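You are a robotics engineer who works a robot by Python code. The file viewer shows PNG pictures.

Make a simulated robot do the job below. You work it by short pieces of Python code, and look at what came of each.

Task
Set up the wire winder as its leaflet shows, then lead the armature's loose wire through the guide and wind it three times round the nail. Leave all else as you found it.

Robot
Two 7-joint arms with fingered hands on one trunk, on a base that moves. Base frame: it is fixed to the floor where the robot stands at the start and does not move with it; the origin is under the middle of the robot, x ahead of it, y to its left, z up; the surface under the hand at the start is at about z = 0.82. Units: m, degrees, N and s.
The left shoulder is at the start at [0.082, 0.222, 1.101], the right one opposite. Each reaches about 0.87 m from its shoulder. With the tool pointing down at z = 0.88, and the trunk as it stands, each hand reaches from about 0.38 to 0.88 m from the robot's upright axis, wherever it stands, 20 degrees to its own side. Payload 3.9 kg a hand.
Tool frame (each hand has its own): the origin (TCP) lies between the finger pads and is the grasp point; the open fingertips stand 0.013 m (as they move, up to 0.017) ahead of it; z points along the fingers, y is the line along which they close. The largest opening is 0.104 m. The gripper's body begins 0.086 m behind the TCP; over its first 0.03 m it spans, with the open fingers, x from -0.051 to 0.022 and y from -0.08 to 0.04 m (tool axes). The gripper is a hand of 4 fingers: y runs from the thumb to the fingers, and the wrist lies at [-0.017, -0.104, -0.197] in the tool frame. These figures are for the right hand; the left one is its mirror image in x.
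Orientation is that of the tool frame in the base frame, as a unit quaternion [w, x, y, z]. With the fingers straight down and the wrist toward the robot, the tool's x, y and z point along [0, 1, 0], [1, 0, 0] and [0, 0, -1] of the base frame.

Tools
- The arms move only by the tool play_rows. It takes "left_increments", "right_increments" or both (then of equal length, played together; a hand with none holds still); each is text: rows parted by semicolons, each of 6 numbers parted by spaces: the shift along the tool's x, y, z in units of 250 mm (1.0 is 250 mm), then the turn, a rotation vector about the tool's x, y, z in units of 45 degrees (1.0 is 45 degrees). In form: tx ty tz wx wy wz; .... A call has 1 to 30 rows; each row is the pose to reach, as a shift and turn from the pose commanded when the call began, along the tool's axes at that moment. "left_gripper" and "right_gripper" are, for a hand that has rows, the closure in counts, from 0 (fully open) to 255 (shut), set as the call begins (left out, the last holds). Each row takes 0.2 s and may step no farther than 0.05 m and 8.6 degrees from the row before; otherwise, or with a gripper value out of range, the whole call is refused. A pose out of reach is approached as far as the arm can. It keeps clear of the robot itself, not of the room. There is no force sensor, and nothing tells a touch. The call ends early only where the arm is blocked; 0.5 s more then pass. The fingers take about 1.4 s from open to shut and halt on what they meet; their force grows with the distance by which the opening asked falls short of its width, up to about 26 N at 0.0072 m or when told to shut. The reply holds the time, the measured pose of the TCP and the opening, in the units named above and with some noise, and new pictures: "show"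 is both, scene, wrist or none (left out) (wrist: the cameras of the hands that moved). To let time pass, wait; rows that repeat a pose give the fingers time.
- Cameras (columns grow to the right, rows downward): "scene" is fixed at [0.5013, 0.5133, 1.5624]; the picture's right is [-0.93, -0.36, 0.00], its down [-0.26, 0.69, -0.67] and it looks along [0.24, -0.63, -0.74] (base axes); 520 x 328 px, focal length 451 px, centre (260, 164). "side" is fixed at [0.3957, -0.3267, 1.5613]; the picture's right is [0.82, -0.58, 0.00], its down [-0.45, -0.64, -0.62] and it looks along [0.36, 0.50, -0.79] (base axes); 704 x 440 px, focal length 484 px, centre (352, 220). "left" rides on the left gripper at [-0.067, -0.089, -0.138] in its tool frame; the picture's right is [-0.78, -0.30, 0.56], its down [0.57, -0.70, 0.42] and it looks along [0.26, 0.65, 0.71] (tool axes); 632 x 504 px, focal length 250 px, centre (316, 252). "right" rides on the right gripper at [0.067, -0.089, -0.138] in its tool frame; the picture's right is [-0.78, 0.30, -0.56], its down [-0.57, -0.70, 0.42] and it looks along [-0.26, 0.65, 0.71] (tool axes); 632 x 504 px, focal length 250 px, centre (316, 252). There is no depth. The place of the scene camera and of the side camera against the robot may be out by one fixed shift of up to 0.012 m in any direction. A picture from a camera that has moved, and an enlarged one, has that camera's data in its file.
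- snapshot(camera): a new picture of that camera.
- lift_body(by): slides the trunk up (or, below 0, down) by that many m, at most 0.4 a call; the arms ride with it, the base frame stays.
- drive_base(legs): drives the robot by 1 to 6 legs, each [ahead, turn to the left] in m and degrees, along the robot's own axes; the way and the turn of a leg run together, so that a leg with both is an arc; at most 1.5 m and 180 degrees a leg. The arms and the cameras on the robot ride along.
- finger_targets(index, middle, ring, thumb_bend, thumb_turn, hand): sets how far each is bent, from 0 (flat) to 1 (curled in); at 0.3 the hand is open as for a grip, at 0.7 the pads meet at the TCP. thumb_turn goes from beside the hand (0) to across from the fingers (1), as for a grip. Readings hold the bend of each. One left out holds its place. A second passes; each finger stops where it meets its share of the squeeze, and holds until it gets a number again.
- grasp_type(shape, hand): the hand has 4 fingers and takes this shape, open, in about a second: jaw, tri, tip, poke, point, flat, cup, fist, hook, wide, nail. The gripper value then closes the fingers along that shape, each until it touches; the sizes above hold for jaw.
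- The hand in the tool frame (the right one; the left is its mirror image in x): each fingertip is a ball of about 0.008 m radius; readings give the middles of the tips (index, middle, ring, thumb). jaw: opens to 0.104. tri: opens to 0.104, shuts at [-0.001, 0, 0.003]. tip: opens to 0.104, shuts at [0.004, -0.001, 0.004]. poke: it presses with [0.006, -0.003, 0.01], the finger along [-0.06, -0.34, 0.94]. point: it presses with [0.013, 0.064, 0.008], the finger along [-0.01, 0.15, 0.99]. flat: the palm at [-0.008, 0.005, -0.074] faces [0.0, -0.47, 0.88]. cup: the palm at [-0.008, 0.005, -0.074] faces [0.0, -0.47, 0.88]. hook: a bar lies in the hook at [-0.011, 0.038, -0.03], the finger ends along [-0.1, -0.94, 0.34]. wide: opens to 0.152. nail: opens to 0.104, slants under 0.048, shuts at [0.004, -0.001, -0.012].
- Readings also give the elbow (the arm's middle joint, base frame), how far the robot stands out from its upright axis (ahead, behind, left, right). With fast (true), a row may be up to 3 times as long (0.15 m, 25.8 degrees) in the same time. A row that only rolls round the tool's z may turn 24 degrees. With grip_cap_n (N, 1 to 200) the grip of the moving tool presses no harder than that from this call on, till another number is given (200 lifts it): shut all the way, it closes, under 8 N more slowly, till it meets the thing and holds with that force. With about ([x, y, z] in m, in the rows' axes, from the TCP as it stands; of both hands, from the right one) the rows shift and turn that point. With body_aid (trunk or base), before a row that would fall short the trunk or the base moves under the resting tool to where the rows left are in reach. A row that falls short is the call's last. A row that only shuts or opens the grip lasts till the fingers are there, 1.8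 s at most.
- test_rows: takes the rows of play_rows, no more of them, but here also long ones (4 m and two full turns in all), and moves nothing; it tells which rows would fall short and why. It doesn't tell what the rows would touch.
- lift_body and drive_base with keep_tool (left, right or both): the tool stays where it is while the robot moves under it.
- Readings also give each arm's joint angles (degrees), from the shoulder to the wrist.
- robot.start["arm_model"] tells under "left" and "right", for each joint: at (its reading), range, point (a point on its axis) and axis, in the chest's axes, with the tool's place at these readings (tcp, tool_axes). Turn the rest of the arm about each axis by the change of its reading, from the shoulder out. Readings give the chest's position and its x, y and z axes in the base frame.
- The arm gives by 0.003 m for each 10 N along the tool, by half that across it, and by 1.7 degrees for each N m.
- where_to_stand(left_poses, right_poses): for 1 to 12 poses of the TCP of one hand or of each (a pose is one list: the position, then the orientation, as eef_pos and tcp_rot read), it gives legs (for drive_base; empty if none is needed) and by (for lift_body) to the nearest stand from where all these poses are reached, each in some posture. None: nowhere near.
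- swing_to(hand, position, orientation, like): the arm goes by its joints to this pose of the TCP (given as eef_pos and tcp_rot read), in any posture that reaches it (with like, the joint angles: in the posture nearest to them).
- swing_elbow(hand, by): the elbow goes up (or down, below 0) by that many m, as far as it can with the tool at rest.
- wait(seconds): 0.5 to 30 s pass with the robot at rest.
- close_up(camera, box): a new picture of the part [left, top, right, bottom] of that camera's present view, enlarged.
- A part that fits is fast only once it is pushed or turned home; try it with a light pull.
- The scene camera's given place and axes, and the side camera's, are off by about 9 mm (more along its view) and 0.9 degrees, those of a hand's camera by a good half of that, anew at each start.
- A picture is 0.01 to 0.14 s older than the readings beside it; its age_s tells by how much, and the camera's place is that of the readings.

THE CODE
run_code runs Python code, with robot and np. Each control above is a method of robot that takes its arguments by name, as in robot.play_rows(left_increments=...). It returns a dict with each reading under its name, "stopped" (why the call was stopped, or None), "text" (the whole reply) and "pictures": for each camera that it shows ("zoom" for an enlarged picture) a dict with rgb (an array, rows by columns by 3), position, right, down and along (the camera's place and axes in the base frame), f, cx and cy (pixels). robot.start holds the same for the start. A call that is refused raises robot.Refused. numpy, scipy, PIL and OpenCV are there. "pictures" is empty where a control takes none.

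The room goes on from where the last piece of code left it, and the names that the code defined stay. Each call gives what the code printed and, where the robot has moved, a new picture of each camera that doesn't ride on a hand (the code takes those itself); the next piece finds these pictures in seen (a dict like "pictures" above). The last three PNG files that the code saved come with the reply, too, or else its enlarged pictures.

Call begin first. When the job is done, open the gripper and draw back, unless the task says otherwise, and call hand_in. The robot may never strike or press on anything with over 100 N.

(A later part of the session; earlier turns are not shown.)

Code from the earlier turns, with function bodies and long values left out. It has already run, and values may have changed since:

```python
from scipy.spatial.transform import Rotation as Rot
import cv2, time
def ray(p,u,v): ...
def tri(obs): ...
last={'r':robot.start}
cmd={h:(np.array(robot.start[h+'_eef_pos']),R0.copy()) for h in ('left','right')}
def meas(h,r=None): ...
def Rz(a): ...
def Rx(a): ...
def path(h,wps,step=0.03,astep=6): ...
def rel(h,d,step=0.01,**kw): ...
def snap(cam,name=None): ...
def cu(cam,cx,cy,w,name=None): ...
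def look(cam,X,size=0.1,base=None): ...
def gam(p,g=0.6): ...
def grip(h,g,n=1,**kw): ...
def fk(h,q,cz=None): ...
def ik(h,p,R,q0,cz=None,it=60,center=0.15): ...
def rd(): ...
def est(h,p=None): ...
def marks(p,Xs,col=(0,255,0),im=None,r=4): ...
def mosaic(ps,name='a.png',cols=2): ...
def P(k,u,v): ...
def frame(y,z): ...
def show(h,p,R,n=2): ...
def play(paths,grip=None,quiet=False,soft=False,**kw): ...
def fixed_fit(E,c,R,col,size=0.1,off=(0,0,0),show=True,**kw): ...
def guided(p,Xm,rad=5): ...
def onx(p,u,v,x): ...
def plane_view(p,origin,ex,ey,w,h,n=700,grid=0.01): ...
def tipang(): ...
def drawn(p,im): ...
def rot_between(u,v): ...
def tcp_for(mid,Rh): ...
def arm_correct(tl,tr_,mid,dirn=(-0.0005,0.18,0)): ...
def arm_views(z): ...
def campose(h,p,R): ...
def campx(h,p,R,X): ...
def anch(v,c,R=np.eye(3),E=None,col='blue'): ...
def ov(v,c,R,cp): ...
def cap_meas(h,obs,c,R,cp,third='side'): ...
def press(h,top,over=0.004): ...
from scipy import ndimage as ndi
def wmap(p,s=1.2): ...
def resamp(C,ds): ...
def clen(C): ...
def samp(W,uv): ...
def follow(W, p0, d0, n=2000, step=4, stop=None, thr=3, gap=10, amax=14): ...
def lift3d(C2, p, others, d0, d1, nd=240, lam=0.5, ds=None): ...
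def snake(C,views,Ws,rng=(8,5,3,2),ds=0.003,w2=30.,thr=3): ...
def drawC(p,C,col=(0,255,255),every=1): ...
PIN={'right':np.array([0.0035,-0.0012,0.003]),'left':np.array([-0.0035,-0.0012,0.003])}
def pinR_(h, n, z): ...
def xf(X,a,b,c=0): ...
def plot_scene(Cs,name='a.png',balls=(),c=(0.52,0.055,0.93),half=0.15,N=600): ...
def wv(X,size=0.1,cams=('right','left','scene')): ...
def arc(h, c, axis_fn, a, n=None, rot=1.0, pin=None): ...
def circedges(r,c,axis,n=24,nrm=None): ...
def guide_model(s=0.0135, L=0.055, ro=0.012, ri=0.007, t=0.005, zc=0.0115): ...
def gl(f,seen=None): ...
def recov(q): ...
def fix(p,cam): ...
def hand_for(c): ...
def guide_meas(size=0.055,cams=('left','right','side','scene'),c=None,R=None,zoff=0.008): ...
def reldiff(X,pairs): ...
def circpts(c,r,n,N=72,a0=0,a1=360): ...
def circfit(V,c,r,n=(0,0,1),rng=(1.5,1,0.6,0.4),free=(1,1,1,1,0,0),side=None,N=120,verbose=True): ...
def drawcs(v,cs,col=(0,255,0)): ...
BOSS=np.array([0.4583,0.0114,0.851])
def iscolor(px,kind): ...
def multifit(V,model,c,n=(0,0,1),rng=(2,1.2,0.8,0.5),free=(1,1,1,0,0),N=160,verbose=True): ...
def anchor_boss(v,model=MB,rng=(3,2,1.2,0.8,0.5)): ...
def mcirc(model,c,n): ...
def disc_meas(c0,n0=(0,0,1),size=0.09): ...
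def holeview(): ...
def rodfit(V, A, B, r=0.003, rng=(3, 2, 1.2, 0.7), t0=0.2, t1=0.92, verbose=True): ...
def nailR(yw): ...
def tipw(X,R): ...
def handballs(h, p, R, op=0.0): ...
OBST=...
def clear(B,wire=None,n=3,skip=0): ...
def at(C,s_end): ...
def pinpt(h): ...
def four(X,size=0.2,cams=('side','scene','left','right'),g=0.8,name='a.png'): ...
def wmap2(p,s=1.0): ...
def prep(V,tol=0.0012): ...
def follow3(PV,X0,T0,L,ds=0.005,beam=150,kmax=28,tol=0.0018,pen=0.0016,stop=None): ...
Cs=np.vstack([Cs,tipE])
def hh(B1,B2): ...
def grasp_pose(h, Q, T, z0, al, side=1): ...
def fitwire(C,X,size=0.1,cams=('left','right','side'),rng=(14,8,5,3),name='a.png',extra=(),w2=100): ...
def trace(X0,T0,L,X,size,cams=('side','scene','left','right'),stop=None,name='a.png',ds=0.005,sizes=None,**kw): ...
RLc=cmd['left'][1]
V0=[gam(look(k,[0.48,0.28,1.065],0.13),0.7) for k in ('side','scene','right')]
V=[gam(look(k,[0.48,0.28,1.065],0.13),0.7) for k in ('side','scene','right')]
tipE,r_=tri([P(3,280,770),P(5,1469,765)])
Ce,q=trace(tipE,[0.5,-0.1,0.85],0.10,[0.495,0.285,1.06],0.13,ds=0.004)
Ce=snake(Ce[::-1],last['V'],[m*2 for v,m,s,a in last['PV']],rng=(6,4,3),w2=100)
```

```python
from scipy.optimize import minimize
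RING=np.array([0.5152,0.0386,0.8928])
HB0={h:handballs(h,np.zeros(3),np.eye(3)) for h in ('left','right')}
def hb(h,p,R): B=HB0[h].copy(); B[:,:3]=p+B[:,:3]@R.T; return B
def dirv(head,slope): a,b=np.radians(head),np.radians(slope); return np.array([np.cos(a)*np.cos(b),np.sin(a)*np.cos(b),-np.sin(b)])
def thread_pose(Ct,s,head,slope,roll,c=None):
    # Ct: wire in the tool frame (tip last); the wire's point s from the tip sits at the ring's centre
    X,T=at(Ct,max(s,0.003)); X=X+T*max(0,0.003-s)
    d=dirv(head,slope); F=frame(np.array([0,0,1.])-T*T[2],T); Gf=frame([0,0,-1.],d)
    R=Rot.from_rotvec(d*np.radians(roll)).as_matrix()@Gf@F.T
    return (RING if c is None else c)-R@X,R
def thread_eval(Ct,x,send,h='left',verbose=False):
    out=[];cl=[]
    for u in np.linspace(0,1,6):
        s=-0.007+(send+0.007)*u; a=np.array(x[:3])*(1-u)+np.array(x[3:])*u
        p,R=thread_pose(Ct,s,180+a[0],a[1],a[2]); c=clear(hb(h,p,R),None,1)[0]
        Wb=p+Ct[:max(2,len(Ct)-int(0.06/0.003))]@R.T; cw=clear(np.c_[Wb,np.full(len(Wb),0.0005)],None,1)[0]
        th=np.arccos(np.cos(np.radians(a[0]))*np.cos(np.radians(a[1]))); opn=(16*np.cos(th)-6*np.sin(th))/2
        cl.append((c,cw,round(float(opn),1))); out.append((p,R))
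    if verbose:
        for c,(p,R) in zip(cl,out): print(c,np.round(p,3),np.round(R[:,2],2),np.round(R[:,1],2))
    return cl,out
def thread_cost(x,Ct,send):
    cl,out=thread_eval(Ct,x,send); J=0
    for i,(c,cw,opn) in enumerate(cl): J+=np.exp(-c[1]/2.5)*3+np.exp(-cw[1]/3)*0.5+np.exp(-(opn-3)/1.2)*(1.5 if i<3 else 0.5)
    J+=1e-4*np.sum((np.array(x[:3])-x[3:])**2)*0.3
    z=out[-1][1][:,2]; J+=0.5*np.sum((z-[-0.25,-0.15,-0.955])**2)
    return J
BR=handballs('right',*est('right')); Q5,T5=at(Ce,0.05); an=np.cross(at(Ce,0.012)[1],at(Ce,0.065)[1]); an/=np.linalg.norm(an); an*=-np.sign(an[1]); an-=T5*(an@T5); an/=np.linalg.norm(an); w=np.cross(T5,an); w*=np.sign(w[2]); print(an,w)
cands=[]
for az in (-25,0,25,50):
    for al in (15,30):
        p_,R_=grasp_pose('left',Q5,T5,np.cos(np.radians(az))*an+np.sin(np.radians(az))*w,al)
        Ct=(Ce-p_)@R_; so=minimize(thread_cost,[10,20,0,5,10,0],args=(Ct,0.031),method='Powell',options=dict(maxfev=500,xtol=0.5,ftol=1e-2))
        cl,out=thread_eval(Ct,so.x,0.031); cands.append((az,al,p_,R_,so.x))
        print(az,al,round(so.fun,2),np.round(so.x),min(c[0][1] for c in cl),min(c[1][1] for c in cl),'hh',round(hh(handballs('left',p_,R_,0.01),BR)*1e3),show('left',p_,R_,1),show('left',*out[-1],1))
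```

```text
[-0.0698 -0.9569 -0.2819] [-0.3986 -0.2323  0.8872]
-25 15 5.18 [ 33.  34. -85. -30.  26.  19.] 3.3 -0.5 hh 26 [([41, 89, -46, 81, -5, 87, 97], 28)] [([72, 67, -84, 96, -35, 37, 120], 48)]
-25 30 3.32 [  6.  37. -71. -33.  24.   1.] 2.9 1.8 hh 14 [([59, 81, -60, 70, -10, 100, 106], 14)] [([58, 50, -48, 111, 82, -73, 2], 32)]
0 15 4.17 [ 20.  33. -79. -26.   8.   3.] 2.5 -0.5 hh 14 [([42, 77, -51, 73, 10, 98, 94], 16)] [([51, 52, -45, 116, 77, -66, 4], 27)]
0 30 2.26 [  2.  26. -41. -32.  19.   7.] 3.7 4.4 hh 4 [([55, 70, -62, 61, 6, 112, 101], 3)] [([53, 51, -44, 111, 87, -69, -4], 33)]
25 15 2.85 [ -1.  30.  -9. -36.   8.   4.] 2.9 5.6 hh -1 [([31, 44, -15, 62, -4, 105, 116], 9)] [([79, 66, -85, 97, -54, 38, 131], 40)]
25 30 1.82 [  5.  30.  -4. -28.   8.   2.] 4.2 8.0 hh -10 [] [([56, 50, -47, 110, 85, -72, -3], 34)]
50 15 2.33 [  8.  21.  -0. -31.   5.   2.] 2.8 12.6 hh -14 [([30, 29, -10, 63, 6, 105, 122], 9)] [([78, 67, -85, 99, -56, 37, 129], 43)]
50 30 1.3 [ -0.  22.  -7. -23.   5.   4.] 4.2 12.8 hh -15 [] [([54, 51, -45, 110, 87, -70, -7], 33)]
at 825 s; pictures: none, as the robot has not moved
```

```python
cands=[]
for s5 in (0.048,):
  Q5,T5=at(Ce,s5)
  for az,al in ((0,22),(0,28),(10,15),(10,22),(20,8),(20,15),(35,0),(35,8),(50,0)):
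        p_,R_=grasp_pose('left',Q5,T5,np.cos(np.radians(az))*an+np.sin(np.radians(az))*w,al)
        Ct=(Ce-p_)@R_; so=minimize(thread_cost,[5,25,-10,-25,10,0],args=(Ct,0.028),method='Powell',options=dict(maxfev=400,xtol=0.5,ftol=1e-2))
        cl,out=thread_eval(Ct,so.x,0.028); cands.append((az,al,p_,R_,so.x))
        print(az,al,round(so.fun,2),np.round(so.x),min(c[0][1] for c in cl),min(c[1][1] for c in cl),'hh',round(hh(handballs('left',p_,R_,0.007),BR)*1e3),np.round(R_[:,2],2),np.round(R_[:,1],2),show('left',p_,R_,1))
```

```text
0 22 3.17 [  2.  38.  -7. -34.  16.  -3.] 3.1 5.6 hh 11 [-0.41 -0.81 -0.42] [ 0.07 -0.48  0.87] [([49, 73, -57, 67, 7, 106, 96], 8)]
0 28 2.48 [  3.  33. -14. -32.  17.  -0.] 3.9 6.1 hh 7 [-0.49 -0.75 -0.44] [ 0.04 -0.52  0.85] [([54, 71, -61, 62, 5, 111, 99], 3)]
10 15 3.47 [ 14.  34.  -1. -40.  17.   3.] 2.9 6.6 hh 10 [-0.38 -0.9  -0.23] [ 0.1  -0.29  0.95] [([42, 71, -51, 69, 14, 105, 94], 10)]
10 22 2.55 [  0.  33.  -8. -35.  18.   8.] 3.7 6.6 hh 5 [-0.48 -0.84 -0.27] [ 0.07 -0.34  0.94] [([48, 67, -55, 64, 11, 111, 97], 4)]
20 8 3.72 [ -3.  34.  -9. -42.   9.   4.] 2.9 3.7 hh 8 [-0.35 -0.94 -0.03] [ 0.14 -0.08  0.99] [([27, 45, -11, 67, -7, 101, 112], 14)]
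20 15 2.75 [ -1.  34.  -8. -39.   9.   1.] 3.6 5.9 hh 4 [-0.45 -0.89 -0.08] [ 0.11 -0.14  0.98] [([33, 47, -17, 62, -5, 107, 112], 7)]
35 0 5.86 [-13.  31. -11. -49.  -3.  -5.] 2.2 8.5 hh 4 [-0.32 -0.91  0.26] [0.22 0.2  0.95] [([22, 34, -5, 72, -3, 94, 114], 20)]
35 8 3.13 [ -6.  30.  -7. -40.   0.  -5.] 3.0 7.5 hh -1 [-0.44 -0.88  0.21] [0.19 0.13 0.97] [([27, 37, -10, 66, 0, 102, 115], 12)]
50 0 5.2 [-14.  23. -11. -42.  -6.  -6.] 2.4 11.8 hh -5 [-0.39 -0.79  0.48] [0.3  0.39 0.87] [([21, 26, -4, 73, 4, 93, 117], 21)]
at 825 s; pictures: none, as the robot has not moved
```

```python
Q5,T5=at(Ce,0.048); pL,RL=grasp_pose('left',Q5,T5,np.cos(np.radians(6))*an+np.sin(np.radians(6))*w,25)
print(hh(handballs('left',pL,RL,0.007),BR))
pRc,RRc=cmd['right']; qL=last['r']['left_joint angles']; qR=last['r']['right_joint angles']; print(qL,qR)
for pos in ([0.47,0.20,1.06],[0.45,0.14,1.06]):
  for yw in (20,40):
    for rx in (0,-25):
        D=Rz(yw)@Rx(rx); f=lambda p,R:(np.array(pos)+D@(p-Q5),D@R)
        a=f(pL,RL); b=f(pRc,RRc); print(pos,yw,rx,np.round(a[1][:,2],2),show('left',*a,1),show('right',*b,1),clear(hb('right',*b),None,1))
```

```text
0.005669821026603419
[-36.4, 64.8, 27.6, 118.6, -3.2, 49.1, 68.4] [98.2, 22.2, -72.1, 75.5, 111.0, -37.0, 37.1]
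[0.47, 0.2, 1.06] 20 0 [-0.19 -0.92 -0.35] [([30, 82, -46, 97, 14, 77, 84], 38)] [([78, 16, -43, 72, 104, -68, 12], 38)] [('postL', 129.7)]
[0.47, 0.2, 1.06] 20 -25 [-0.16 -0.99  0.03] [([16, 34, -6, 86, -16, 85, 100], 29)] [([94, 13, -53, 64, 100, -79, 17], 35)] [('postL', 128.3)]
[0.47, 0.2, 1.06] 40 0 [ 0.14 -0.93 -0.35] [([3, 42, 7, 104, -37, 64, 117], 40)] [([95, -3, -35, 28, 112, -89, -19], 20)] [('postL', 140.0)]
[0.47, 0.2, 1.06] 40 -25 [ 0.19 -0.98  0.03] [([4, 27, 4, 99, -26, 71, 95], 44)] [([105, -3, -49, 30, 106, -90, -14], 19)] [('postL', 137.7)]
[0.45, 0.14, 1.06] 20 0 [-0.19 -0.92 -0.35] [([15, 42, -6, 98, -33, 74, 117], 41)] [([70, 26, -40, 88, 104, -70, 16], 45)] [('postL', 121.4)]
[0.45, 0.14, 1.06] 20 -25 [-0.16 -0.99  0.03] [([25, 68, -45, 104, 22, 77, 64], 37)] [([87, 26, -52, 83, 100, -80, 22], 34)] [('postL', 124.5)]
[0.45, 0.14, 1.06] 40 0 [ 0.14 -0.93 -0.35] [([1, 37, 3, 113, -44, 57, 120], 31)] [([98, 22, -94, 50, -11, 75, 140], 32)] [('postL', 125.2)]
[0.45, 0.14, 1.06] 40 -25 [ 0.19 -0.98  0.03] [([1, 22, -1, 107, -32, 65, 94], 37)] [([94, 17, -54, 66, 111, -87, -1], 28)] [('postL', 127.5)]
at 825 s; pictures: none, as the robot has not moved
```

```python
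pos=np.array([0.465,0.195,1.06]); D=Rz(25); f=lambda p,R:(pos+D@(p-Q5),D@R)
pL2,RL2=f(pL,RL); pR2,RR2=f(pRc,RRc); Ce2=pos+(Ce-Q5)@D.T
play({'right':path('right',[(pR2,RR2)],0.01,3)})
grip('left',210,grip_cap_n=5)
play({'left':path('left',[(pL2-RL2[:,2]*0.10,RL2),(pL2-RL2[:,2]*0.035,RL2)],0.015,4)}); rd(); print(last['r']['left_joint angles'],last['r']['right_joint angles'])
Ce3=fitwire(Ce2[5:],pos,0.11,cams=('left','right','side','scene'),rng=(16,10,6,4,3))
print(np.round((Ce3[::4]-resamp(Ce2[5:],0.003)[:len(Ce3)][::4])*1e3,1) if len(resamp(Ce2[5:],0.003))>=len(Ce3) else '')
```

```text
right pos [0.5192 0.2188 1.04  ] err mm [ 0.8 -0.7 -0.6] aerr 0.44 w 0.0 t 827.1 stop None
NOTE ['stopped in row 15 (left hand): the arm was blocked; the commanded pose is now the measured one']
left pos [0.4757 0.2936 1.0943] err mm [ 3.1 63.7 20.9] aerr 1.58 w 0.0155 t 832.1 stop stopped in row 15 (left hand): the arm was blocked; the commanded pose is now the measured one
[17.9, 81.4, -25.1, 88.2, 9.1, 81.9, 93.7]
Traceback (most recent call last):
  File "code206", line 5, in <module>
    play({'left':path('left',[(pL2-RL2[:,2]*0.10,RL2),(pL2-RL2[:,2]*0.035,RL2)],0.015,4)}); rd(); print(last['r']['left_joint angles'],last['r']['right_joint angles'])
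    ~~~~^^^^^^^^^^^^^^^^^^^^^^^^^^^^^^^^^^^^^^^^^^^^^^^^^^^^^^^^^^^^^^^^^^^^^^^^^^^^^^^^^^
  File "code56", line 19, in play
    raise Short(str(r['stopped']))
Short: stopped in row 15 (left hand): the arm was blocked; the commanded pose is now the measured one
at 832 s; pictures: scene, side
```

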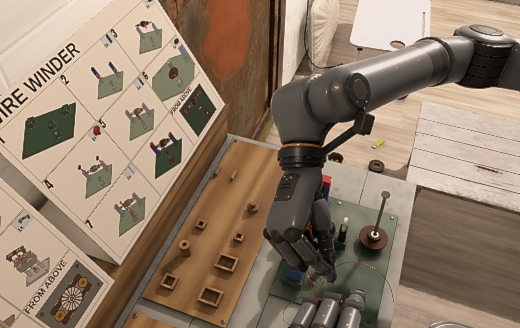

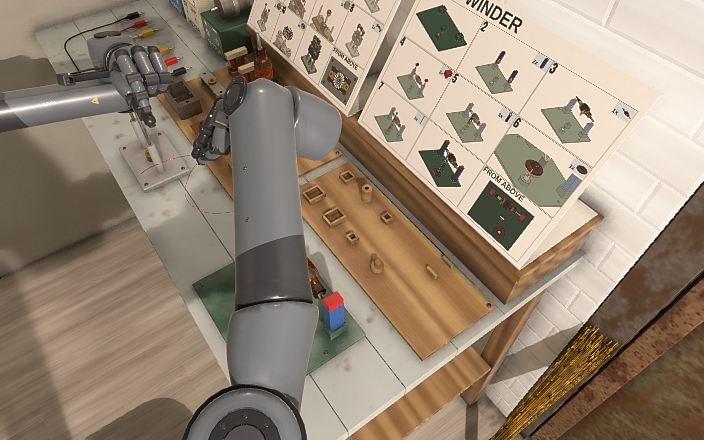

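```python
print(last['r']['text'])
a=gam(cu('side',120,100,200),0.8); b=gam(snap('right'),0.8); c_=gam(snap('left'),0.8)
mosaic([a,b,c_],'a.png',3)
```

```text
t: 832.1
left_eef_pos: [0.4757, 0.2936, 1.0943]
left_tcp_rot: [0.559, 0.82, 0.07, -0.096]
left_grip_width: 0.0155
left_shape: tip
left_bend: [0.63, 0.93, 0.95, 0.64, 1.0]
left_fingertips: [[-0.0077, 0.0154, 0.0052], [0.0112, -0.0041, -0.0458], [0.0306, -0.0066, -0.0532], [-0.0003, -0.018, 0.0027]]
left_joint angles: [17.9, 81.4, -25.1, 88.2, 9.1, 81.9, 93.7]
left_elbow: [0.138, 0.5048, 1.0626]
right_eef_pos: [0.5155, 0.2275, 1.0412]
right_tcp_rot: [-0.341, 0.156, 0.92, 0.111]
right_grip_width: 0.0
right_shape: tip
right_bend: [0.71, 0.99, 1.0, 0.7, 1.0]
right_fingertips: [[0.0072, 0.0021, 0.0043], [-0.0109, -0.0032, -0.0559], [-0.0305, -0.0052, -0.063], [-0.0013, -0.0051, 0.0031]]
right_joint angles: [88.3, 21.1, -57.4, 67.1, 125.8, -63.0, 1.2]
right_elbow: [0.3852, -0.2073, 1.126]
left joints allow a turn about the tool's z of: [50.0, -30.0]
trunk travel left (down, up): [-0.555, 0.385]
robot x, y, heading: [0.002, 0.0008, 0.6]
stands out: [0.661, 0.235, 0.571, 0.291]
chest position: [-0.0008, 0.0037, 1.103]
chest axes: [[0.9999, 0.0106, 0.001], [-0.0106, 0.9999, -0.0035], [-0.001, 0.0035, 1.0]]
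stopped in row 15 (left hand): the arm was blocked; the commanded pose is now the measured one
at 832 s; pictures: a.png
```

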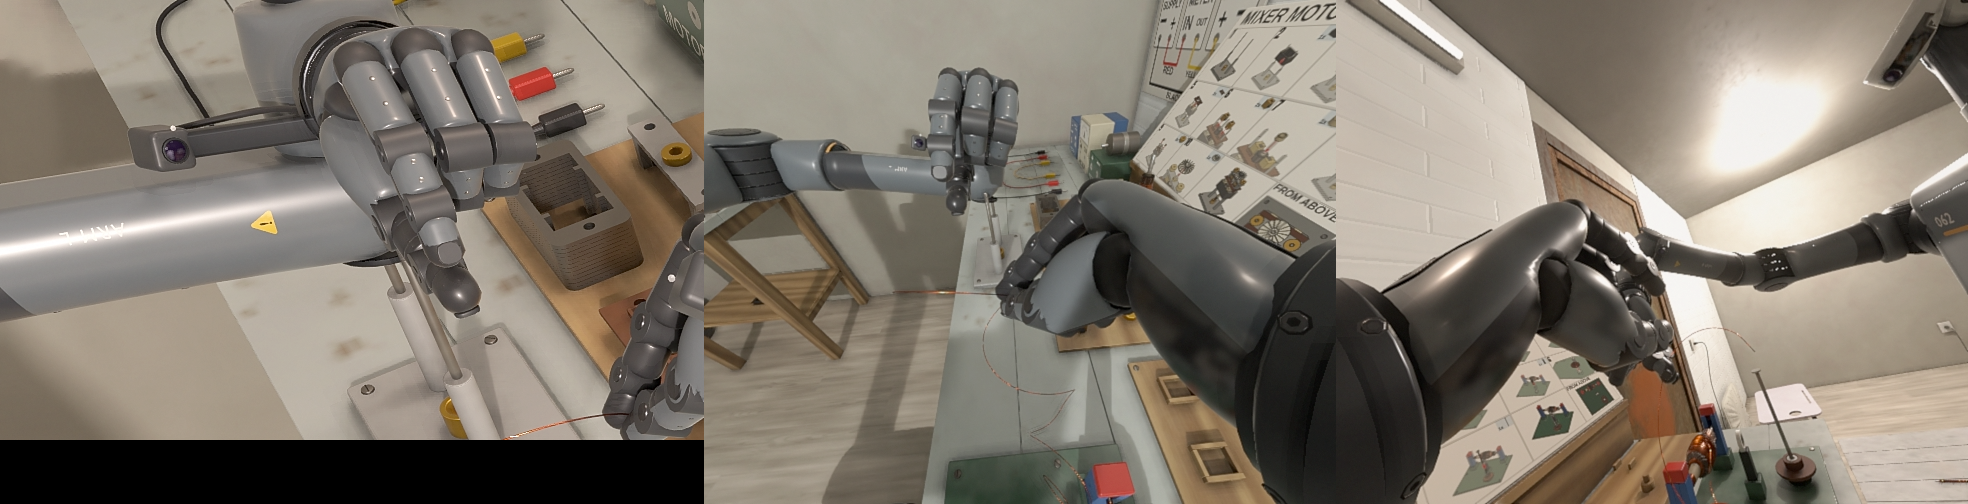

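```python
rel('left',[-0.003,0.012,0.012],step=0.006); rd(); print(last['r']['robot x, y, heading'],meas('right')[0])
rel('left',[-0.01,0.0,0.05],step=0.01); rd(); print(last['r']['robot x, y, heading'],meas('right')[0],cmd['right'][0],last['r']['chest position'])
a=gam(cu('side',135,125,150),0.8); b=gam(look('right',[0.47,0.5,0.97],0.35),0.8)
old=robot.start['pictures']['side']['rgb'][78:172,60:210]
mosaic([a,b,cv2.resize(old,(704,440),interpolation=cv2.INTER_CUBIC)],'a.png',3)
```

```text
left pos [0.4755 0.3032 1.1081] err mm [ 2.8 -2.4  1.8] aerr 0.33 w 0.0155 t 833.4 stop None
[0.002, 0.0008, 0.6] [0.5167 0.222  1.0406]
left pos [0.4664 0.3018 1.1584] err mm [ 3.7 -3.8  2.1] aerr 0.25 w 0.0155 t 835.9 stop None
[0.002, 0.0008, 0.6] [0.5169 0.2218 1.0406] [0.5184 0.2195 1.0406] [0.0003, -0.0002, 1.1029]
mosaic scaled 0.9754901960784313
at 836 s; pictures: scene, side, a.png
```

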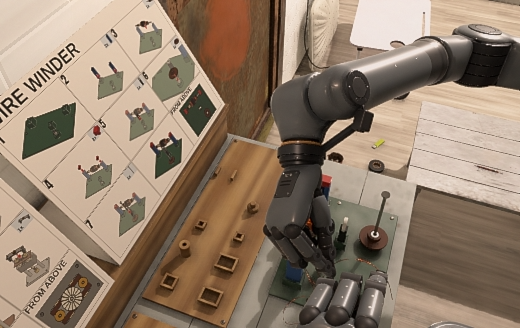

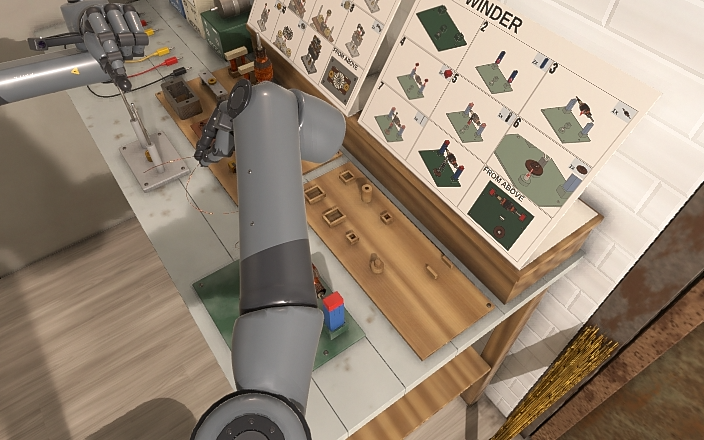

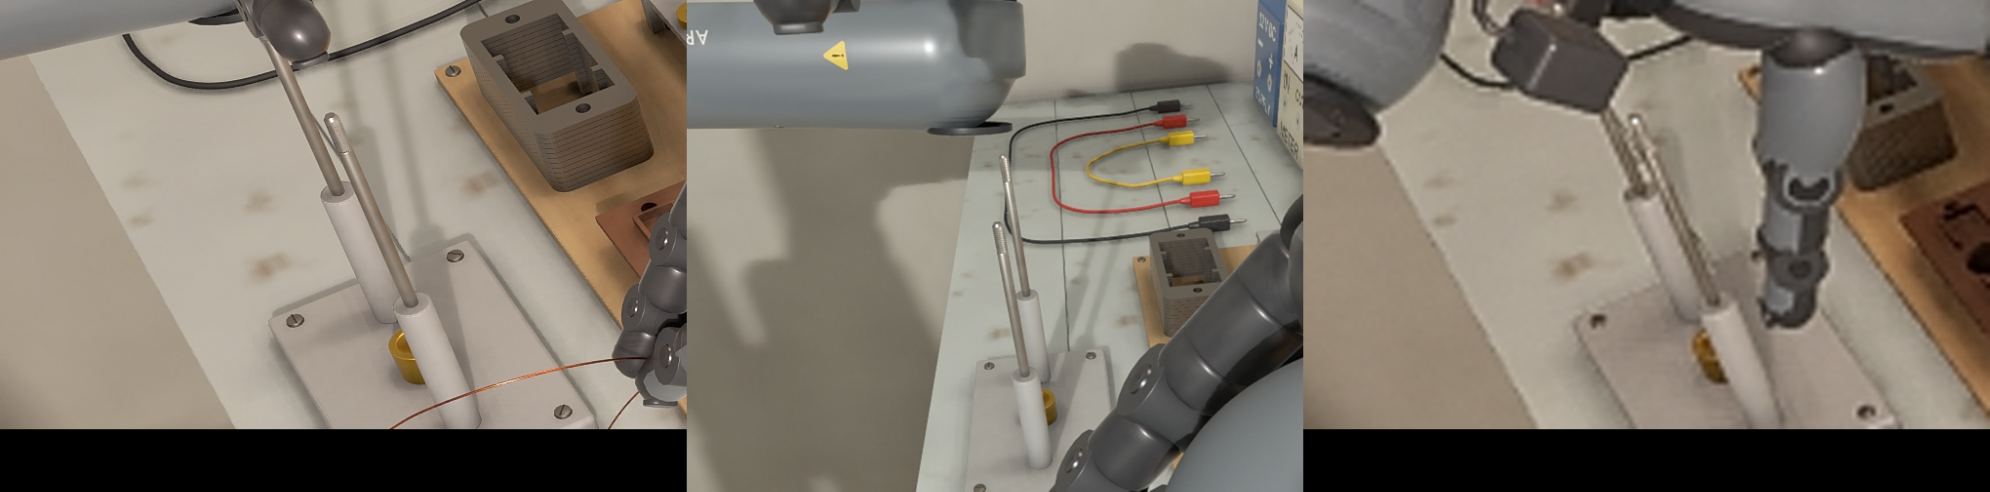

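```python
sc=1/0.9754901960784313
print('near rod',tri([P(0,331*sc,115*sc),P(1,997*sc,222*sc)]))
o,d=ray(*P(1,1004*sc,156*sc)); print('far rod on x=0.48..',[np.round(o+d*t,3) for t in (0.45,0.5,0.55,0.6)])
Vc=[gam(look(k,[0.5,0.03,0.89],0.18),0.8) for k in ('left','scene')]+[gam(look('right',[0.5745,0.1432,0.9],0.12),0.8)]
LM=[RING,[0.4618,0.0133,0.9736],[0.5745,0.1432,0.9195],[0.5749,-0.03,0.9195],BOSS]
mosaic([drawn(v,marks(v,LM)) for v in Vc],'a.png',3)
```

```text
near rod (array([0.4787, 0.4593, 1.0044]), [0.0001, 0.0001])
far rod on x=0.48.. [array([0.481, 0.529, 1.009]), array([0.476, 0.576, 0.991]), array([0.471, 0.622, 0.973]), array([0.467, 0.668, 0.954])]
at 836 s; pictures: a.png
```

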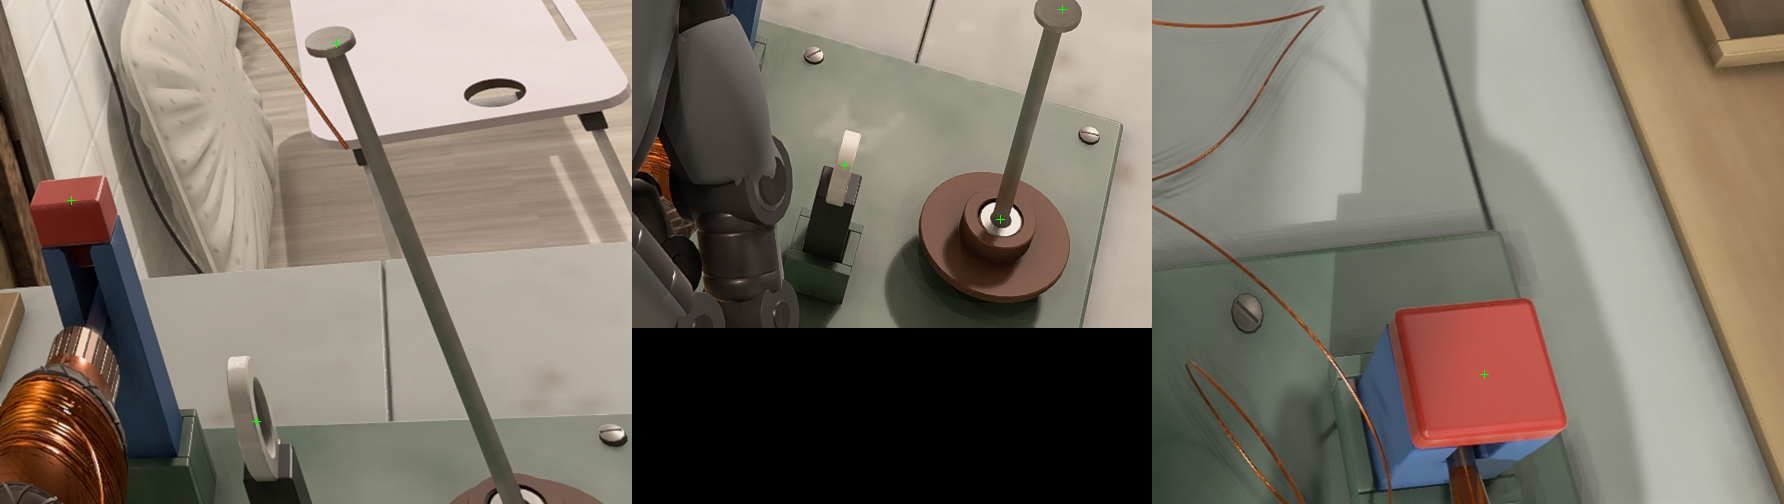

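```python
OBST['lever']=((0.41,0.43,0.8),(0.55,0.58,0.86)); OBST['rods']=((0.465,0.445,0.8),(0.495,0.555,1.008)); OBST['tray2']=((0.57,0.28,0.8),(0.83,0.9,0.93))
def wristc(h,p,R): return p+R@np.array([0.017 if h=='left' else -0.017,-0.104,-0.197])
def armballs(h,q):
    pp,RR,As,Ps=fk(h,q); wc=wristc(h,pp,RR); el=Ps[3]; sh=np.array([0.082,0.222 if h=='left' else -0.222,1.101])
    B=[(*x,0.065) for x in resamp([el,wc],0.03)]+[(*x,0.07) for x in resamp([sh,el],0.04)[3:]]+[(*wc,0.10)]
    return np.array(B)
def allballs(h,p,R,q): return np.vstack([hb(h,p,R),armballs(h,q)])
def checkpath(h,pth,other=True,every=3,wire=None,q=None,verbose=True):
    q=np.array(last['r'][h+'_joint angles']) if q is None else q; o='left' if h=='right' else 'right'
    Bo=allballs(o,*cmd[o],np.array(last['r'][o+'_joint angles'])) if other else None
    w={}; mg=99; oh=9
    for i,(p,R) in enumerate(pth):
        if i%every and i!=len(pth)-1: continue
        q,e,m=ik(h,p,R,q,it=14); mg=min(mg,m if e<0.003 else -1); A=armballs(h,q); B=hb(h,p,R)
        for k,v in clear(B,wire,30): w[k]=min(w.get(k,999),v)
        for k,v in clear(A,None,30):
            if k!='trunk': w['A_'+k]=min(w.get('A_'+k,999),v)
        if other: oh=min(oh,hh(np.vstack([A,B]),Bo))
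    out=sorted(w.items(),key=lambda kv:kv[1])[:4]
    if verbose: print(h,'margin',round(mg),'other arm',round(oh*1e3),out,'q',np.round(q).astype(int).tolist())
    return q,mg,oh,out
pL1,RL1=pL2,RL2; pR1,RR1=cmd['right']; pos1=pos.copy()
for pos,yw in (([0.45,0.13,1.10],5),([0.45,0.13,1.10],15),([0.44,0.16,1.12],10)):
    D=Rz(yw); f=lambda p,R:(np.array(pos)+D@(p-pos1),D@R)
    a=f(pL1,RL1); b=f(pR1,RR1); print(pos,yw)
    checkpath('right',path('right',[b],0.01,3),other=False); checkpath('left',path('left',[(a[0]-a[1][:,2]*0.10+[0,0,0.02],a[1]),a],0.015,4),other=False)
```

```text
[0.45, 0.13, 1.1] 5
right margin 38 other arm 9000 [('A_head', 127.3), ('tray2', 129.6), ('postL', 133.3), ('A_nail', 135.0)] q [85, 28, -50, 75, 126, -72, 2]
left margin 28 other arm 9000 [('A_rods', 1.8), ('rods', 58.8), ('A_tray2', 86.4), ('A_lever', 124.3)] q [12, 78, -21, 116, 8, 51, 88]
[0.45, 0.13, 1.1] 15
right margin 32 other arm 9000 [('A_board', 125.6), ('A_head', 126.9), ('tray2', 129.5), ('postL', 134.2)] q [89, 21, -49, 63, 129, -83, -7]
left margin 18 other arm 9000 [('A_rods', 20.0), ('rods', 77.0), ('A_tray2', 113.8), ('A_lever', 125.6)] q [0, 82, -12, 126, 18, 40, 77]
[0.44, 0.16, 1.12] 10
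right margin 37 other arm 9000 [('A_head', 127.6), ('tray2', 129.8), ('A_nail', 135.1), ('postL', 137.6)] q [90, 21, -49, 66, 127, -77, 0]
left margin 22 other arm 9000 [('A_rods', 13.6), ('rods', 70.6), ('A_tray2', 121.0), ('A_lever', 135.8)] q [-3, 89, -8, 122, 22, 51, 79]
at 836 s; pictures: none, as the robot has not moved
```

```python
pos=np.array([0.45,0.15,1.15]); D=Rz(8); f=lambda p,R:(pos+D@(p-pos1),D@R)
pL2,RL2=f(pL1,RL1); pR2,RR2=f(pR1,RR1); Ce2=pos+(Ce2-pos1)@D.T
pth=path('right',[(pR2,RR2)],0.01,3); o=checkpath('right',pth); assert o[2]>0.02
play({'right':pth})
pth=path('left',[(pL2-RL2[:,2]*0.09,RL2),(pL2-RL2[:,2]*0.04,RL2)],0.015,4); o=checkpath('left',pth); assert o[3][0][1]>20
play({'left':pth}); rd(); print(last['r']['left_joint angles'],last['r']['right_joint angles'])
Ce3=fitwire(Ce2[5:],pos,0.11,cams=('left','right','side','scene'),rng=(16,10,6,4,3))
```

```text
right margin 36 other arm 90 [('A_head', 129.1), ('tray2', 131.6), ('A_nail', 136.7), ('postL', 138.0)] q [92, 22, -47, 64, 127, -79, 1]
right pos [0.4976 0.1843 1.1312] err mm [-1.9  2.6  0.6] aerr 0.58 w 0.0 t 839.3 stop None
left margin 29 other arm 25 [('A_rods', 25.1), ('rods', 82.1), ('A_tray2', 129.0), ('A_lever', 173.1)] q [2, 89, -5, 115, 18, 56, 90]
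left pos [0.4557 0.1873 1.1658] err mm [ 3.1 -3.1  0.7] aerr 0.24 w 0.0155 t 841.5 stop None
[6.2, 88.6, -9.1, 114.5, 18.2, 55.4, 90.9] [93.9, 24.4, -50.4, 64.9, 131.3, -76.5, 0.3]
at 842 s; pictures: scene, side, a.png
```

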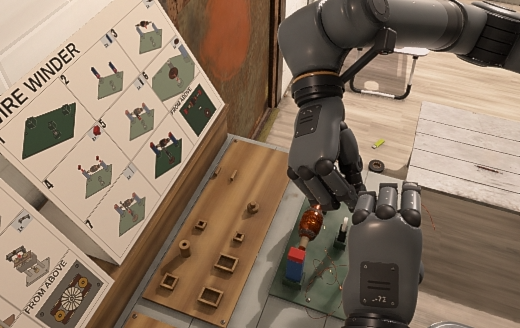

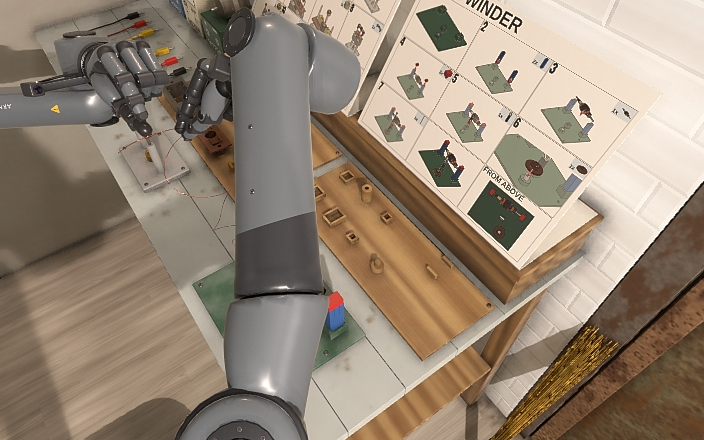

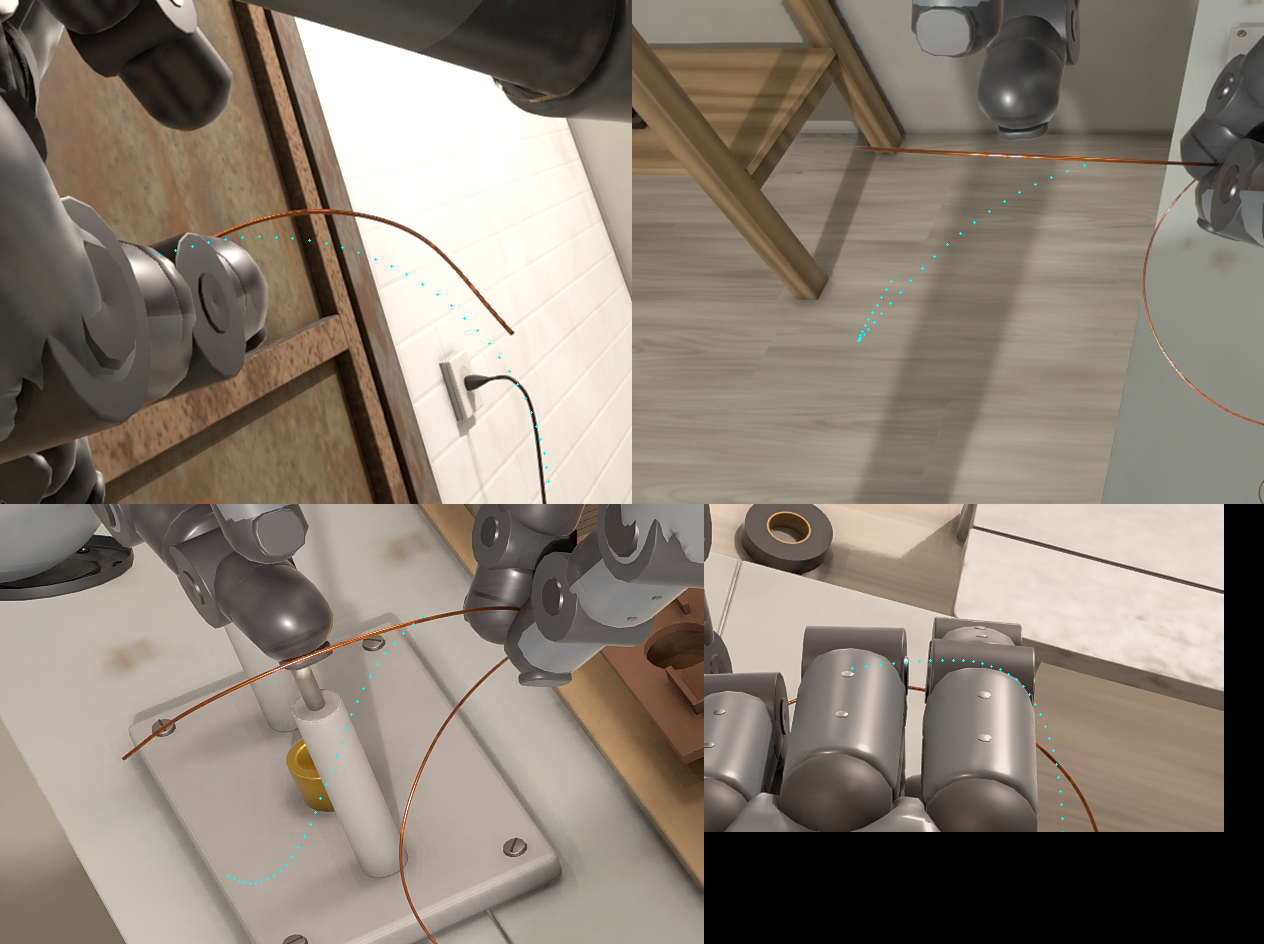

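```python
tipE,r_=tri([P(0,513,333),P(1,862,148),P(2,123,759)]); print(tipE,r_)
Ce,q=trace(tipE,[0.2,-0.6,0.7],0.10,[0.455,0.17,1.14],0.12,cams=('left','right','side'),ds=0.004,name=None); print(np.round(q,1))
Ce=snake(Ce[::-1],last['V'],[m*2 for v,m,s,a in last['PV']],rng=(6,4,3),w2=100)
for s in (0.005,0.012,0.03,0.05,0.07,0.09): print(s,*[np.round(x,3) for x in at(Ce,s)])
eR,ReR=est('right'); pinRw=eR+ReR@PIN['right']; print('R pinch',pinRw,'R tangent in tool',np.round(ReR.T@at(Ce,0.095)[1],2))
mosaic([drawC(gam(v,0.8),Ce) for v in last['V']],'a.png',3)
BR=handballs('right',eR,ReR)
TR=at(Ce,0.088)[1]; Q5=pinRw+TR*0.056
u=RL2[:,2]-TR*(RL2[:,2]@TR); u/=np.linalg.norm(u); w=np.cross(TR,u)
for az in (-90,-60,-30,0,30,60):
    p_,R_=grasp_pose('left',Q5,TR,np.cos(np.radians(az))*u+np.sin(np.radians(az))*w,30)
    print(az,round(hh(handballs('left',p_,R_,0.007),BR)*1e3),np.round(R_[:,2],2),show('left',p_,R_,1),np.round(wristc('left',p_,R_),2))
```

```text
[0.4102 0.1855 1.135 ] [0.0007, 0.0006, 0.0004]
[2.3 2.1 2.4 2.6 2.5 2.6 2.5 2.4 2.6 2.6 2.7 2.6 1.9 2.3 2.7 2.7 2.6 2.6 2.1 2.7 2.6 2.8 1.9 0.8 1.4]
0.005 [0.411 0.185 1.136] [-0.384  0.606 -0.696]
0.012 [0.414 0.181 1.141] [-0.487  0.569 -0.663]
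0.03 [0.426 0.172 1.151] [-0.812  0.39  -0.434]
0.05 [0.443 0.165 1.158] [-0.838  0.361 -0.409]
0.07 [0.454 0.155 1.17 ] [-0.165  0.62  -0.767]
0.09 [0.453 0.143 1.186] [ 0.151  0.605 -0.782]
R pinch [0.493  0.1842 1.1311] R tangent in tool [-0.59  0.54  0.6 ]
-90 -5 [ 0.92  0.28 -0.26] [([-6, 81, 28, 138, -114, 44, 128], 5)] [0.29 0.26 1.17]
-60 -6 [ 0.84 -0.06 -0.54] [([10, 79, 14, 119, -72, 61, 85], 25)] [0.36 0.32 1.23]
-30 -10 [ 0.55 -0.3  -0.78] [([42, 79, -17, 97, -53, 87, 69], 28)] [0.46 0.35 1.27]
0 -18 [ 0.13 -0.38 -0.91] [([78, 75, -63, 75, -36, 109, 53], 6)] [0.57 0.33 1.27]
30 -24 [-0.31 -0.28 -0.91] [] [0.66 0.27 1.24]
60 -33 [-0.64 -0.02 -0.77] [] [0.7  0.18 1.18]
at 842 s; pictures: a.png
```

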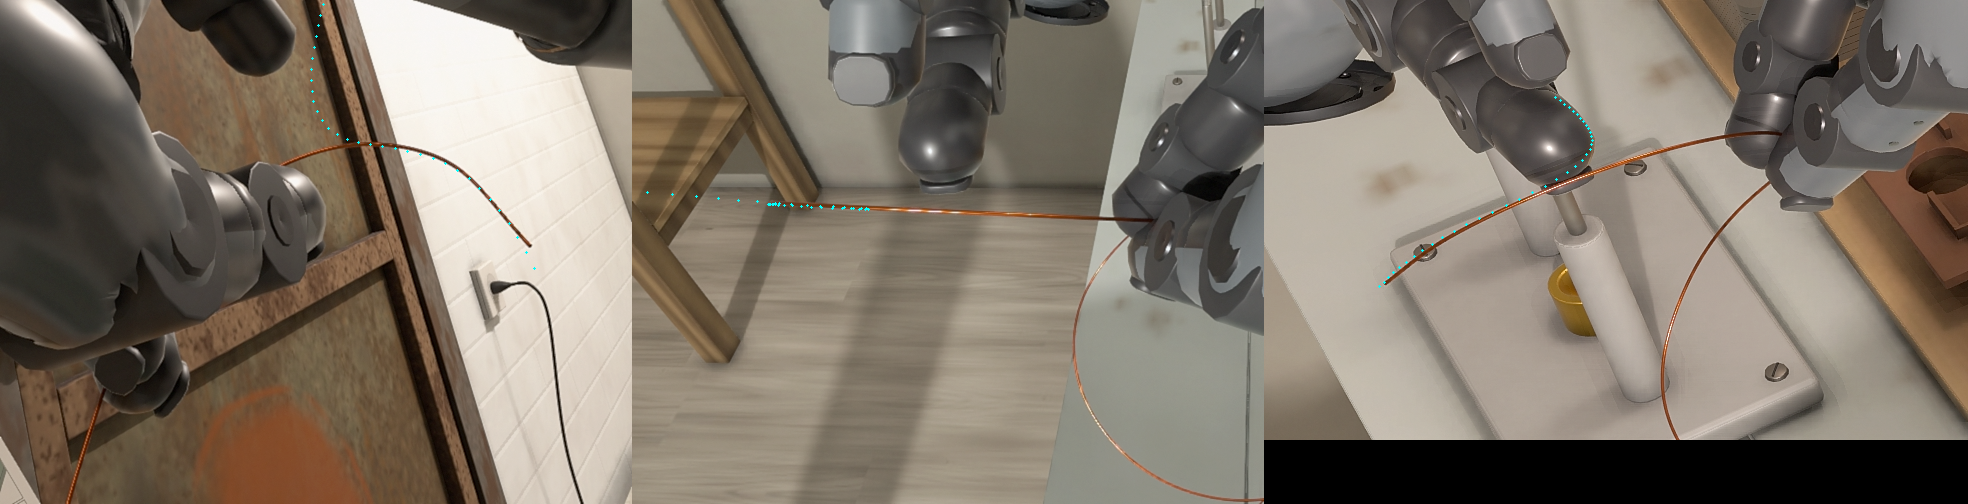

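```python
def fit_between(A,B,V,guess=None,n=4,off=0.006):
    # smooth curve from A to B that best lies on the wire in all views
    Ws=[ndi.gaussian_filter(np.minimum(wmap2(v,1.2)[0],6),2.0) for v in V]
    from scipy.special import comb
    t=np.linspace(0,1,60); Bz=np.stack([comb(n+1,i)*t**i*(1-t)**(n+1-i) for i in range(n+2)],1)
    x0=np.linalg.lstsq(Bz,np.stack([np.interp(t,np.linspace(0,1,len(resamp(guess,0.002))),resamp(guess,0.002)[:,k]) for k in range(3)],1),rcond=None)[0]
    C=Bz@x0
    return snake(C,V,[wmap2(v,1.3)[0]*2 for v in V],rng=(20,12,8,5,3),w2=300)
g_=np.array([pinRw,[0.481,0.172,1.149],[0.463,0.164,1.158],[0.443,0.165,1.158],[0.426,0.172,1.151],tipE])
Ce=fit_between(pinRw,tipE,last['V'],g_)
for s in (0.005,0.012,0.03,0.05,0.07,0.09,0.1): print(s,*[np.round(x,3) for x in at(Ce,s)])
print(clen(Ce),'R tangent in tool',np.round(ReR.T@at(Ce,0.095)[1],2))
mosaic([drawC(gam(v,0.8),Ce) for v in last['V']],'a.png',3)
TR=at(Ce,0.093)[1]; Q5=pinRw+TR*0.056
u=RL2[:,2]-TR*(RL2[:,2]@TR); u/=np.linalg.norm(u); w=np.cross(TR,u)
for az in (-90,-60,-30,0,30,60):
    p_,R_=grasp_pose('left',Q5,TR,np.cos(np.radians(az))*u+np.sin(np.radians(az))*w,30)
    print(az,round(hh(handballs('left',p_,R_,0.007),BR)*1e3),np.round(R_[:,2],2),show('left',p_,R_,1),np.round(wristc('left',p_,R_),2))
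```

```text
0.005 [0.409 0.187 1.133] [-0.399  0.603 -0.691]
0.012 [0.412 0.183 1.138] [-0.47   0.578 -0.667]
0.03 [0.423 0.173 1.149] [-0.718  0.458 -0.524]
0.05 [0.44  0.167 1.156] [-0.965  0.182 -0.189]
0.07 [0.46  0.166 1.156] [-0.974 -0.112  0.194]
0.09 [0.478 0.171 1.149] [-0.821 -0.341  0.457]
0.1 [0.485 0.175 1.144] [-0.724 -0.409  0.556]
0.12601216766335296 R tangent in tool [ 0.87 -0.49  0.02]
-90 -38 [-0.91  0.05 -0.42] [([107, 65, -79, 80, 149, -115, 31], 0)] [0.6  0.22 1.31]
-60 -27 [-0.78 -0.37 -0.51] [([65, 72, -26, 96, 139, -101, 42], 14)] [0.54 0.32 1.29]
-30 -17 [-0.54 -0.74 -0.4 ] [([31, 63, 10, 112, 131, -82, 43], 31)] [0.48 0.38 1.23]
0 -16 [-0.27 -0.96 -0.12] [([-5, 91, -1, 120, 10, 43, 150], 22)] [0.42 0.39 1.13]
30 -13 [-0.03 -0.97  0.26] [([-8, 84, 6, 120, -135, -40, -59], 23)] [0.38 0.34 1.04]
60 -9 [ 0.11 -0.77  0.63] [([-7, 4, -8, 125, -22, 32, 128], 19)] [0.37 0.26 0.97]
at 842 s; pictures: a.png
```

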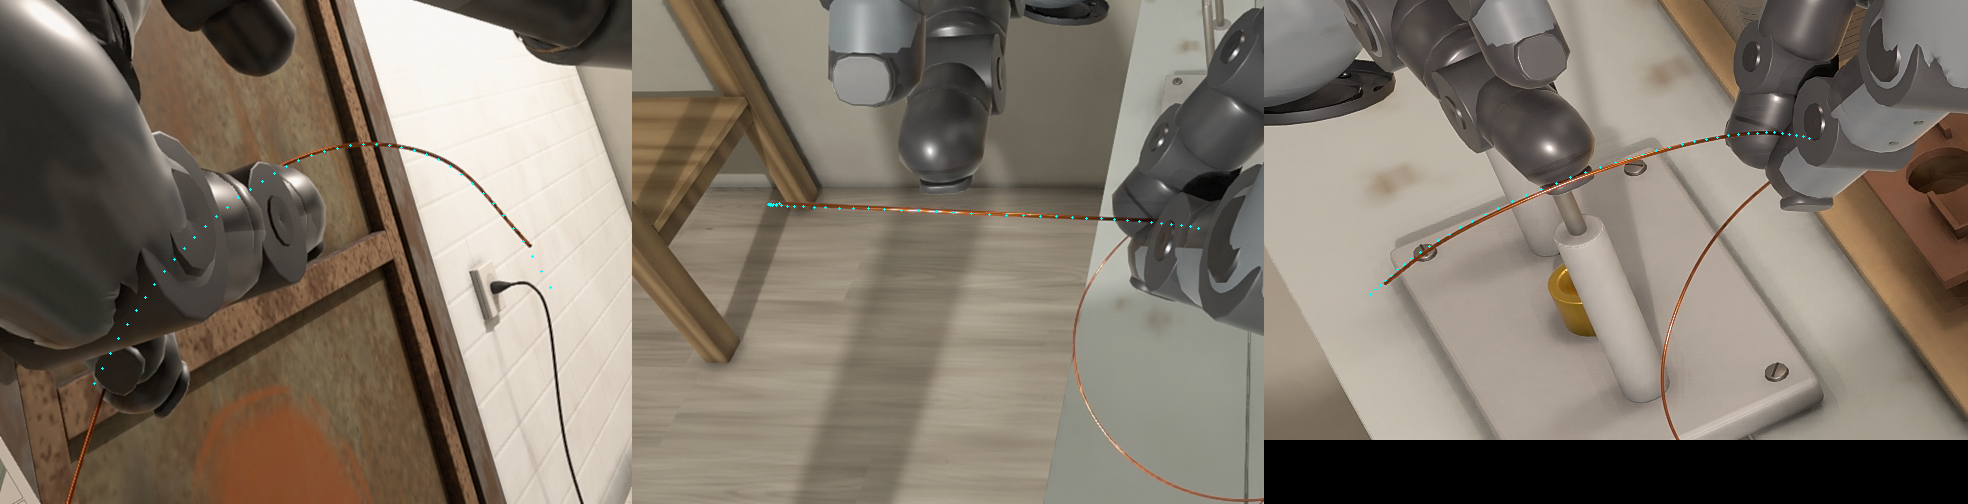

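```python
print(rd())
```

```text
{'stopped': None, 'text': 't: 842.5\nleft_eef_pos: [0.4558, 0.1878, 1.1659]\nleft_tcp_rot: [0.567, 0.812, 0.12, -0.07]\nleft_grip_width: 0.0155\nleft_shape: tip\nleft_bend: [0.63, 0.93, 0.95, 0.64, 1.0]\nleft_fingertips: [[-0.0077, 0.0154, 0.0052], [0.0112, -0.0041, -0.0458], [0.0306, -0.0066, -0.0532], [-0.0003, -0.018, 0.0027]]\nleft_joint angles: [6.2, 88.6, -9.1, 114.5, 18.2, 55.4, 90.9]\nleft_elbow: [0.1068, 0.5104, 1.0936]\nright_eef_pos: [0.4977, 0.1842, 1.1312]\nright_tcp_rot: [-0.347, 0.091, 0.929, 0.09]\nright_grip_width: 0.0\nright_shape: tip\nright_bend: [0.71, 0.99, 1.0, 0.7, 1.0]\nright_fingertips: [[0.0072, 0.0021, 0.0043], [-0.0109, -0.0032, -0.0559], [-0.0305, -0.0052, -0.063], [-0.0013, -0.0051, 0.0031]]\nright_joint angles: [93.9, 24.4, -50.4, 64.9, 131.3, -76.5, 0.3]\nright_elbow: [0.3775, -0.2176, 1.1664]\ntrunk travel left (down, up): [-0.555, 0.385]\nrobot x, y, heading: [0.002, 0.0008, 0.6]\nstands out: [0.666, 0.235, 0.576, 0.297]\nchest position: [0.0003, -0.0002, 1.103]\nchest axes: [[1.0, 0.01, -0.0002], [-0.01, 1.0, -0.0001], [0.0002, 0.0001, 1.0]]', 't': 842.5, 'left_eef_pos': [0.4558, 0.1878, 1.1659], 'left_tcp_rot': [0.567, 0.812, 0.12, -0.07], 'left_grip_width': 0.0155, 'left_shape': 'tip', 'left_bend': [0.63, 0.93, 0.95, 0.64, 1.0], 'left_fingertips': [[-0.0077, 0.0154, 0.0052], [0.0112, -0.0041, -0.0458], [0.0306, -0.0066, -0.0532], [-0.0003, -0.018, 0.0027]], 'left_joint angles': [6.2, 88.6, -9.1, 114.5, 18.2, 55.4, 90.9], 'left_elbow': [0.1068, 0.5104, 1.0936], 'right_eef_pos': [0.4977, 0.1842, 1.1312], 'right_tcp_rot': [-0.347, 0.091, 0.929, 0.09], 'right_grip_width': 0.0, 'right_shape': 'tip', 'right_bend': [0.71, 0.99, 1.0, 0.7, 1.0], 'right_fingertips': [[0.0072, 0.0021, 0.0043], [-0.0109, -0.0032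, -0.0559], [-0.0305, -0.0052, -0.063], [-0.0013, -0.0051, 0.0031]], 'right_joint angles': [93.9, 24.4, -50.4, 64.9, 131.3, -76.5, 0.3], 'right_elbow': [0.3775, -0.2176, 1.1664], 'trunk travel left (down, up)': [-0.555, 0.385], 'robot x, y, heading': [0.002, 0.0008, 0.6], 'stands out': [0.666, 0.235, 0.576, 0.297], 'chest position': [0.0003, -0.0002, 1.103], 'chest axes': [[1.0, 0.01, -0.0002], [-0.01, 1.0, -0.0001], [0.0002, 0.0001, 1.0]], 'pictures': {}}
at 843 s; pictures: scene, side
```

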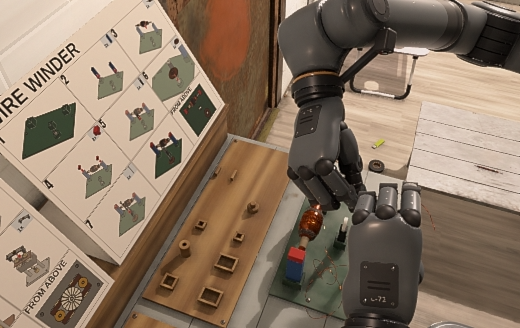

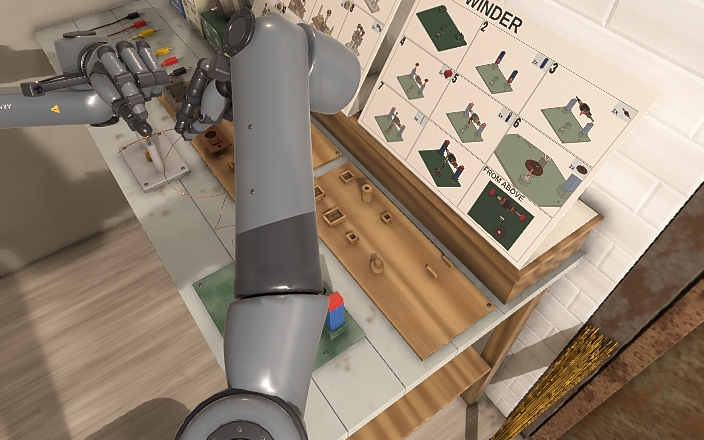

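```python
print(PIN, OBST)
V=four([0.45,0.18,1.13],0.16)
```

```text
{'right': array([ 0.0035, -0.0012,  0.003 ]), 'left': array([-0.0035, -0.0012,  0.003 ])} {'table': ((0.4, -0.17, 0.6), (0.9, 1.5, 0.818)), 'plate': ((0.42, -0.07, 0.8), (0.6, 0.18, 0.826)), 'postL': ((0.562, 0.1347, 0.82), (0.587, 0.1517, 0.9195)), 'postR': ((0.5624, -0.0385, 0.82), (0.5874, -0.0215, 0.9195)), 'sockL': ((0.558, 0.13, 0.82), (0.591, 0.156, 0.845)), 'sockG': ((0.504, 0.028, 0.82), (0.527, 0.05, 0.845)), 'stem': ((0.508, 0.0315, 0.84), (0.522, 0.0455, 0.881)), 'ring': ((0.512, 0.026, 0.881), (0.518, 0.051, 0.9055)), 'disc': ((0.431, -0.016, 0.83), (0.486, 0.039, 0.841)), 'hub': ((0.445, -0.002, 0.84), (0.472, 0.025, 0.852)), 'nail': ((0.4545, 0.0075, 0.85), (0.4635, 0.0155, 0.97)), 'head': ((0.449, 0.002, 0.969), (0.469, 0.021, 0.975)), 'ledge': ((0.826, -0.3, 0.8), (1.0, 1.0, 0.925)), 'board': ((0.85, -0.3, 0.9), (1.0, 1.0, 1.3)), 'lever': ((0.41, 0.43, 0.8), (0.55, 0.58, 0.86)), 'trunk': ((-0.2, -0.17, 0.5), (0.15, 0.17, 1.3)), 'rods': ((0.465, 0.445, 0.8), (0.495, 0.555, 1.008)), 'tray2': ((0.57, 0.28, 0.8), (0.83, 0.9, 0.93))}
at 843 s; pictures: a.png
```

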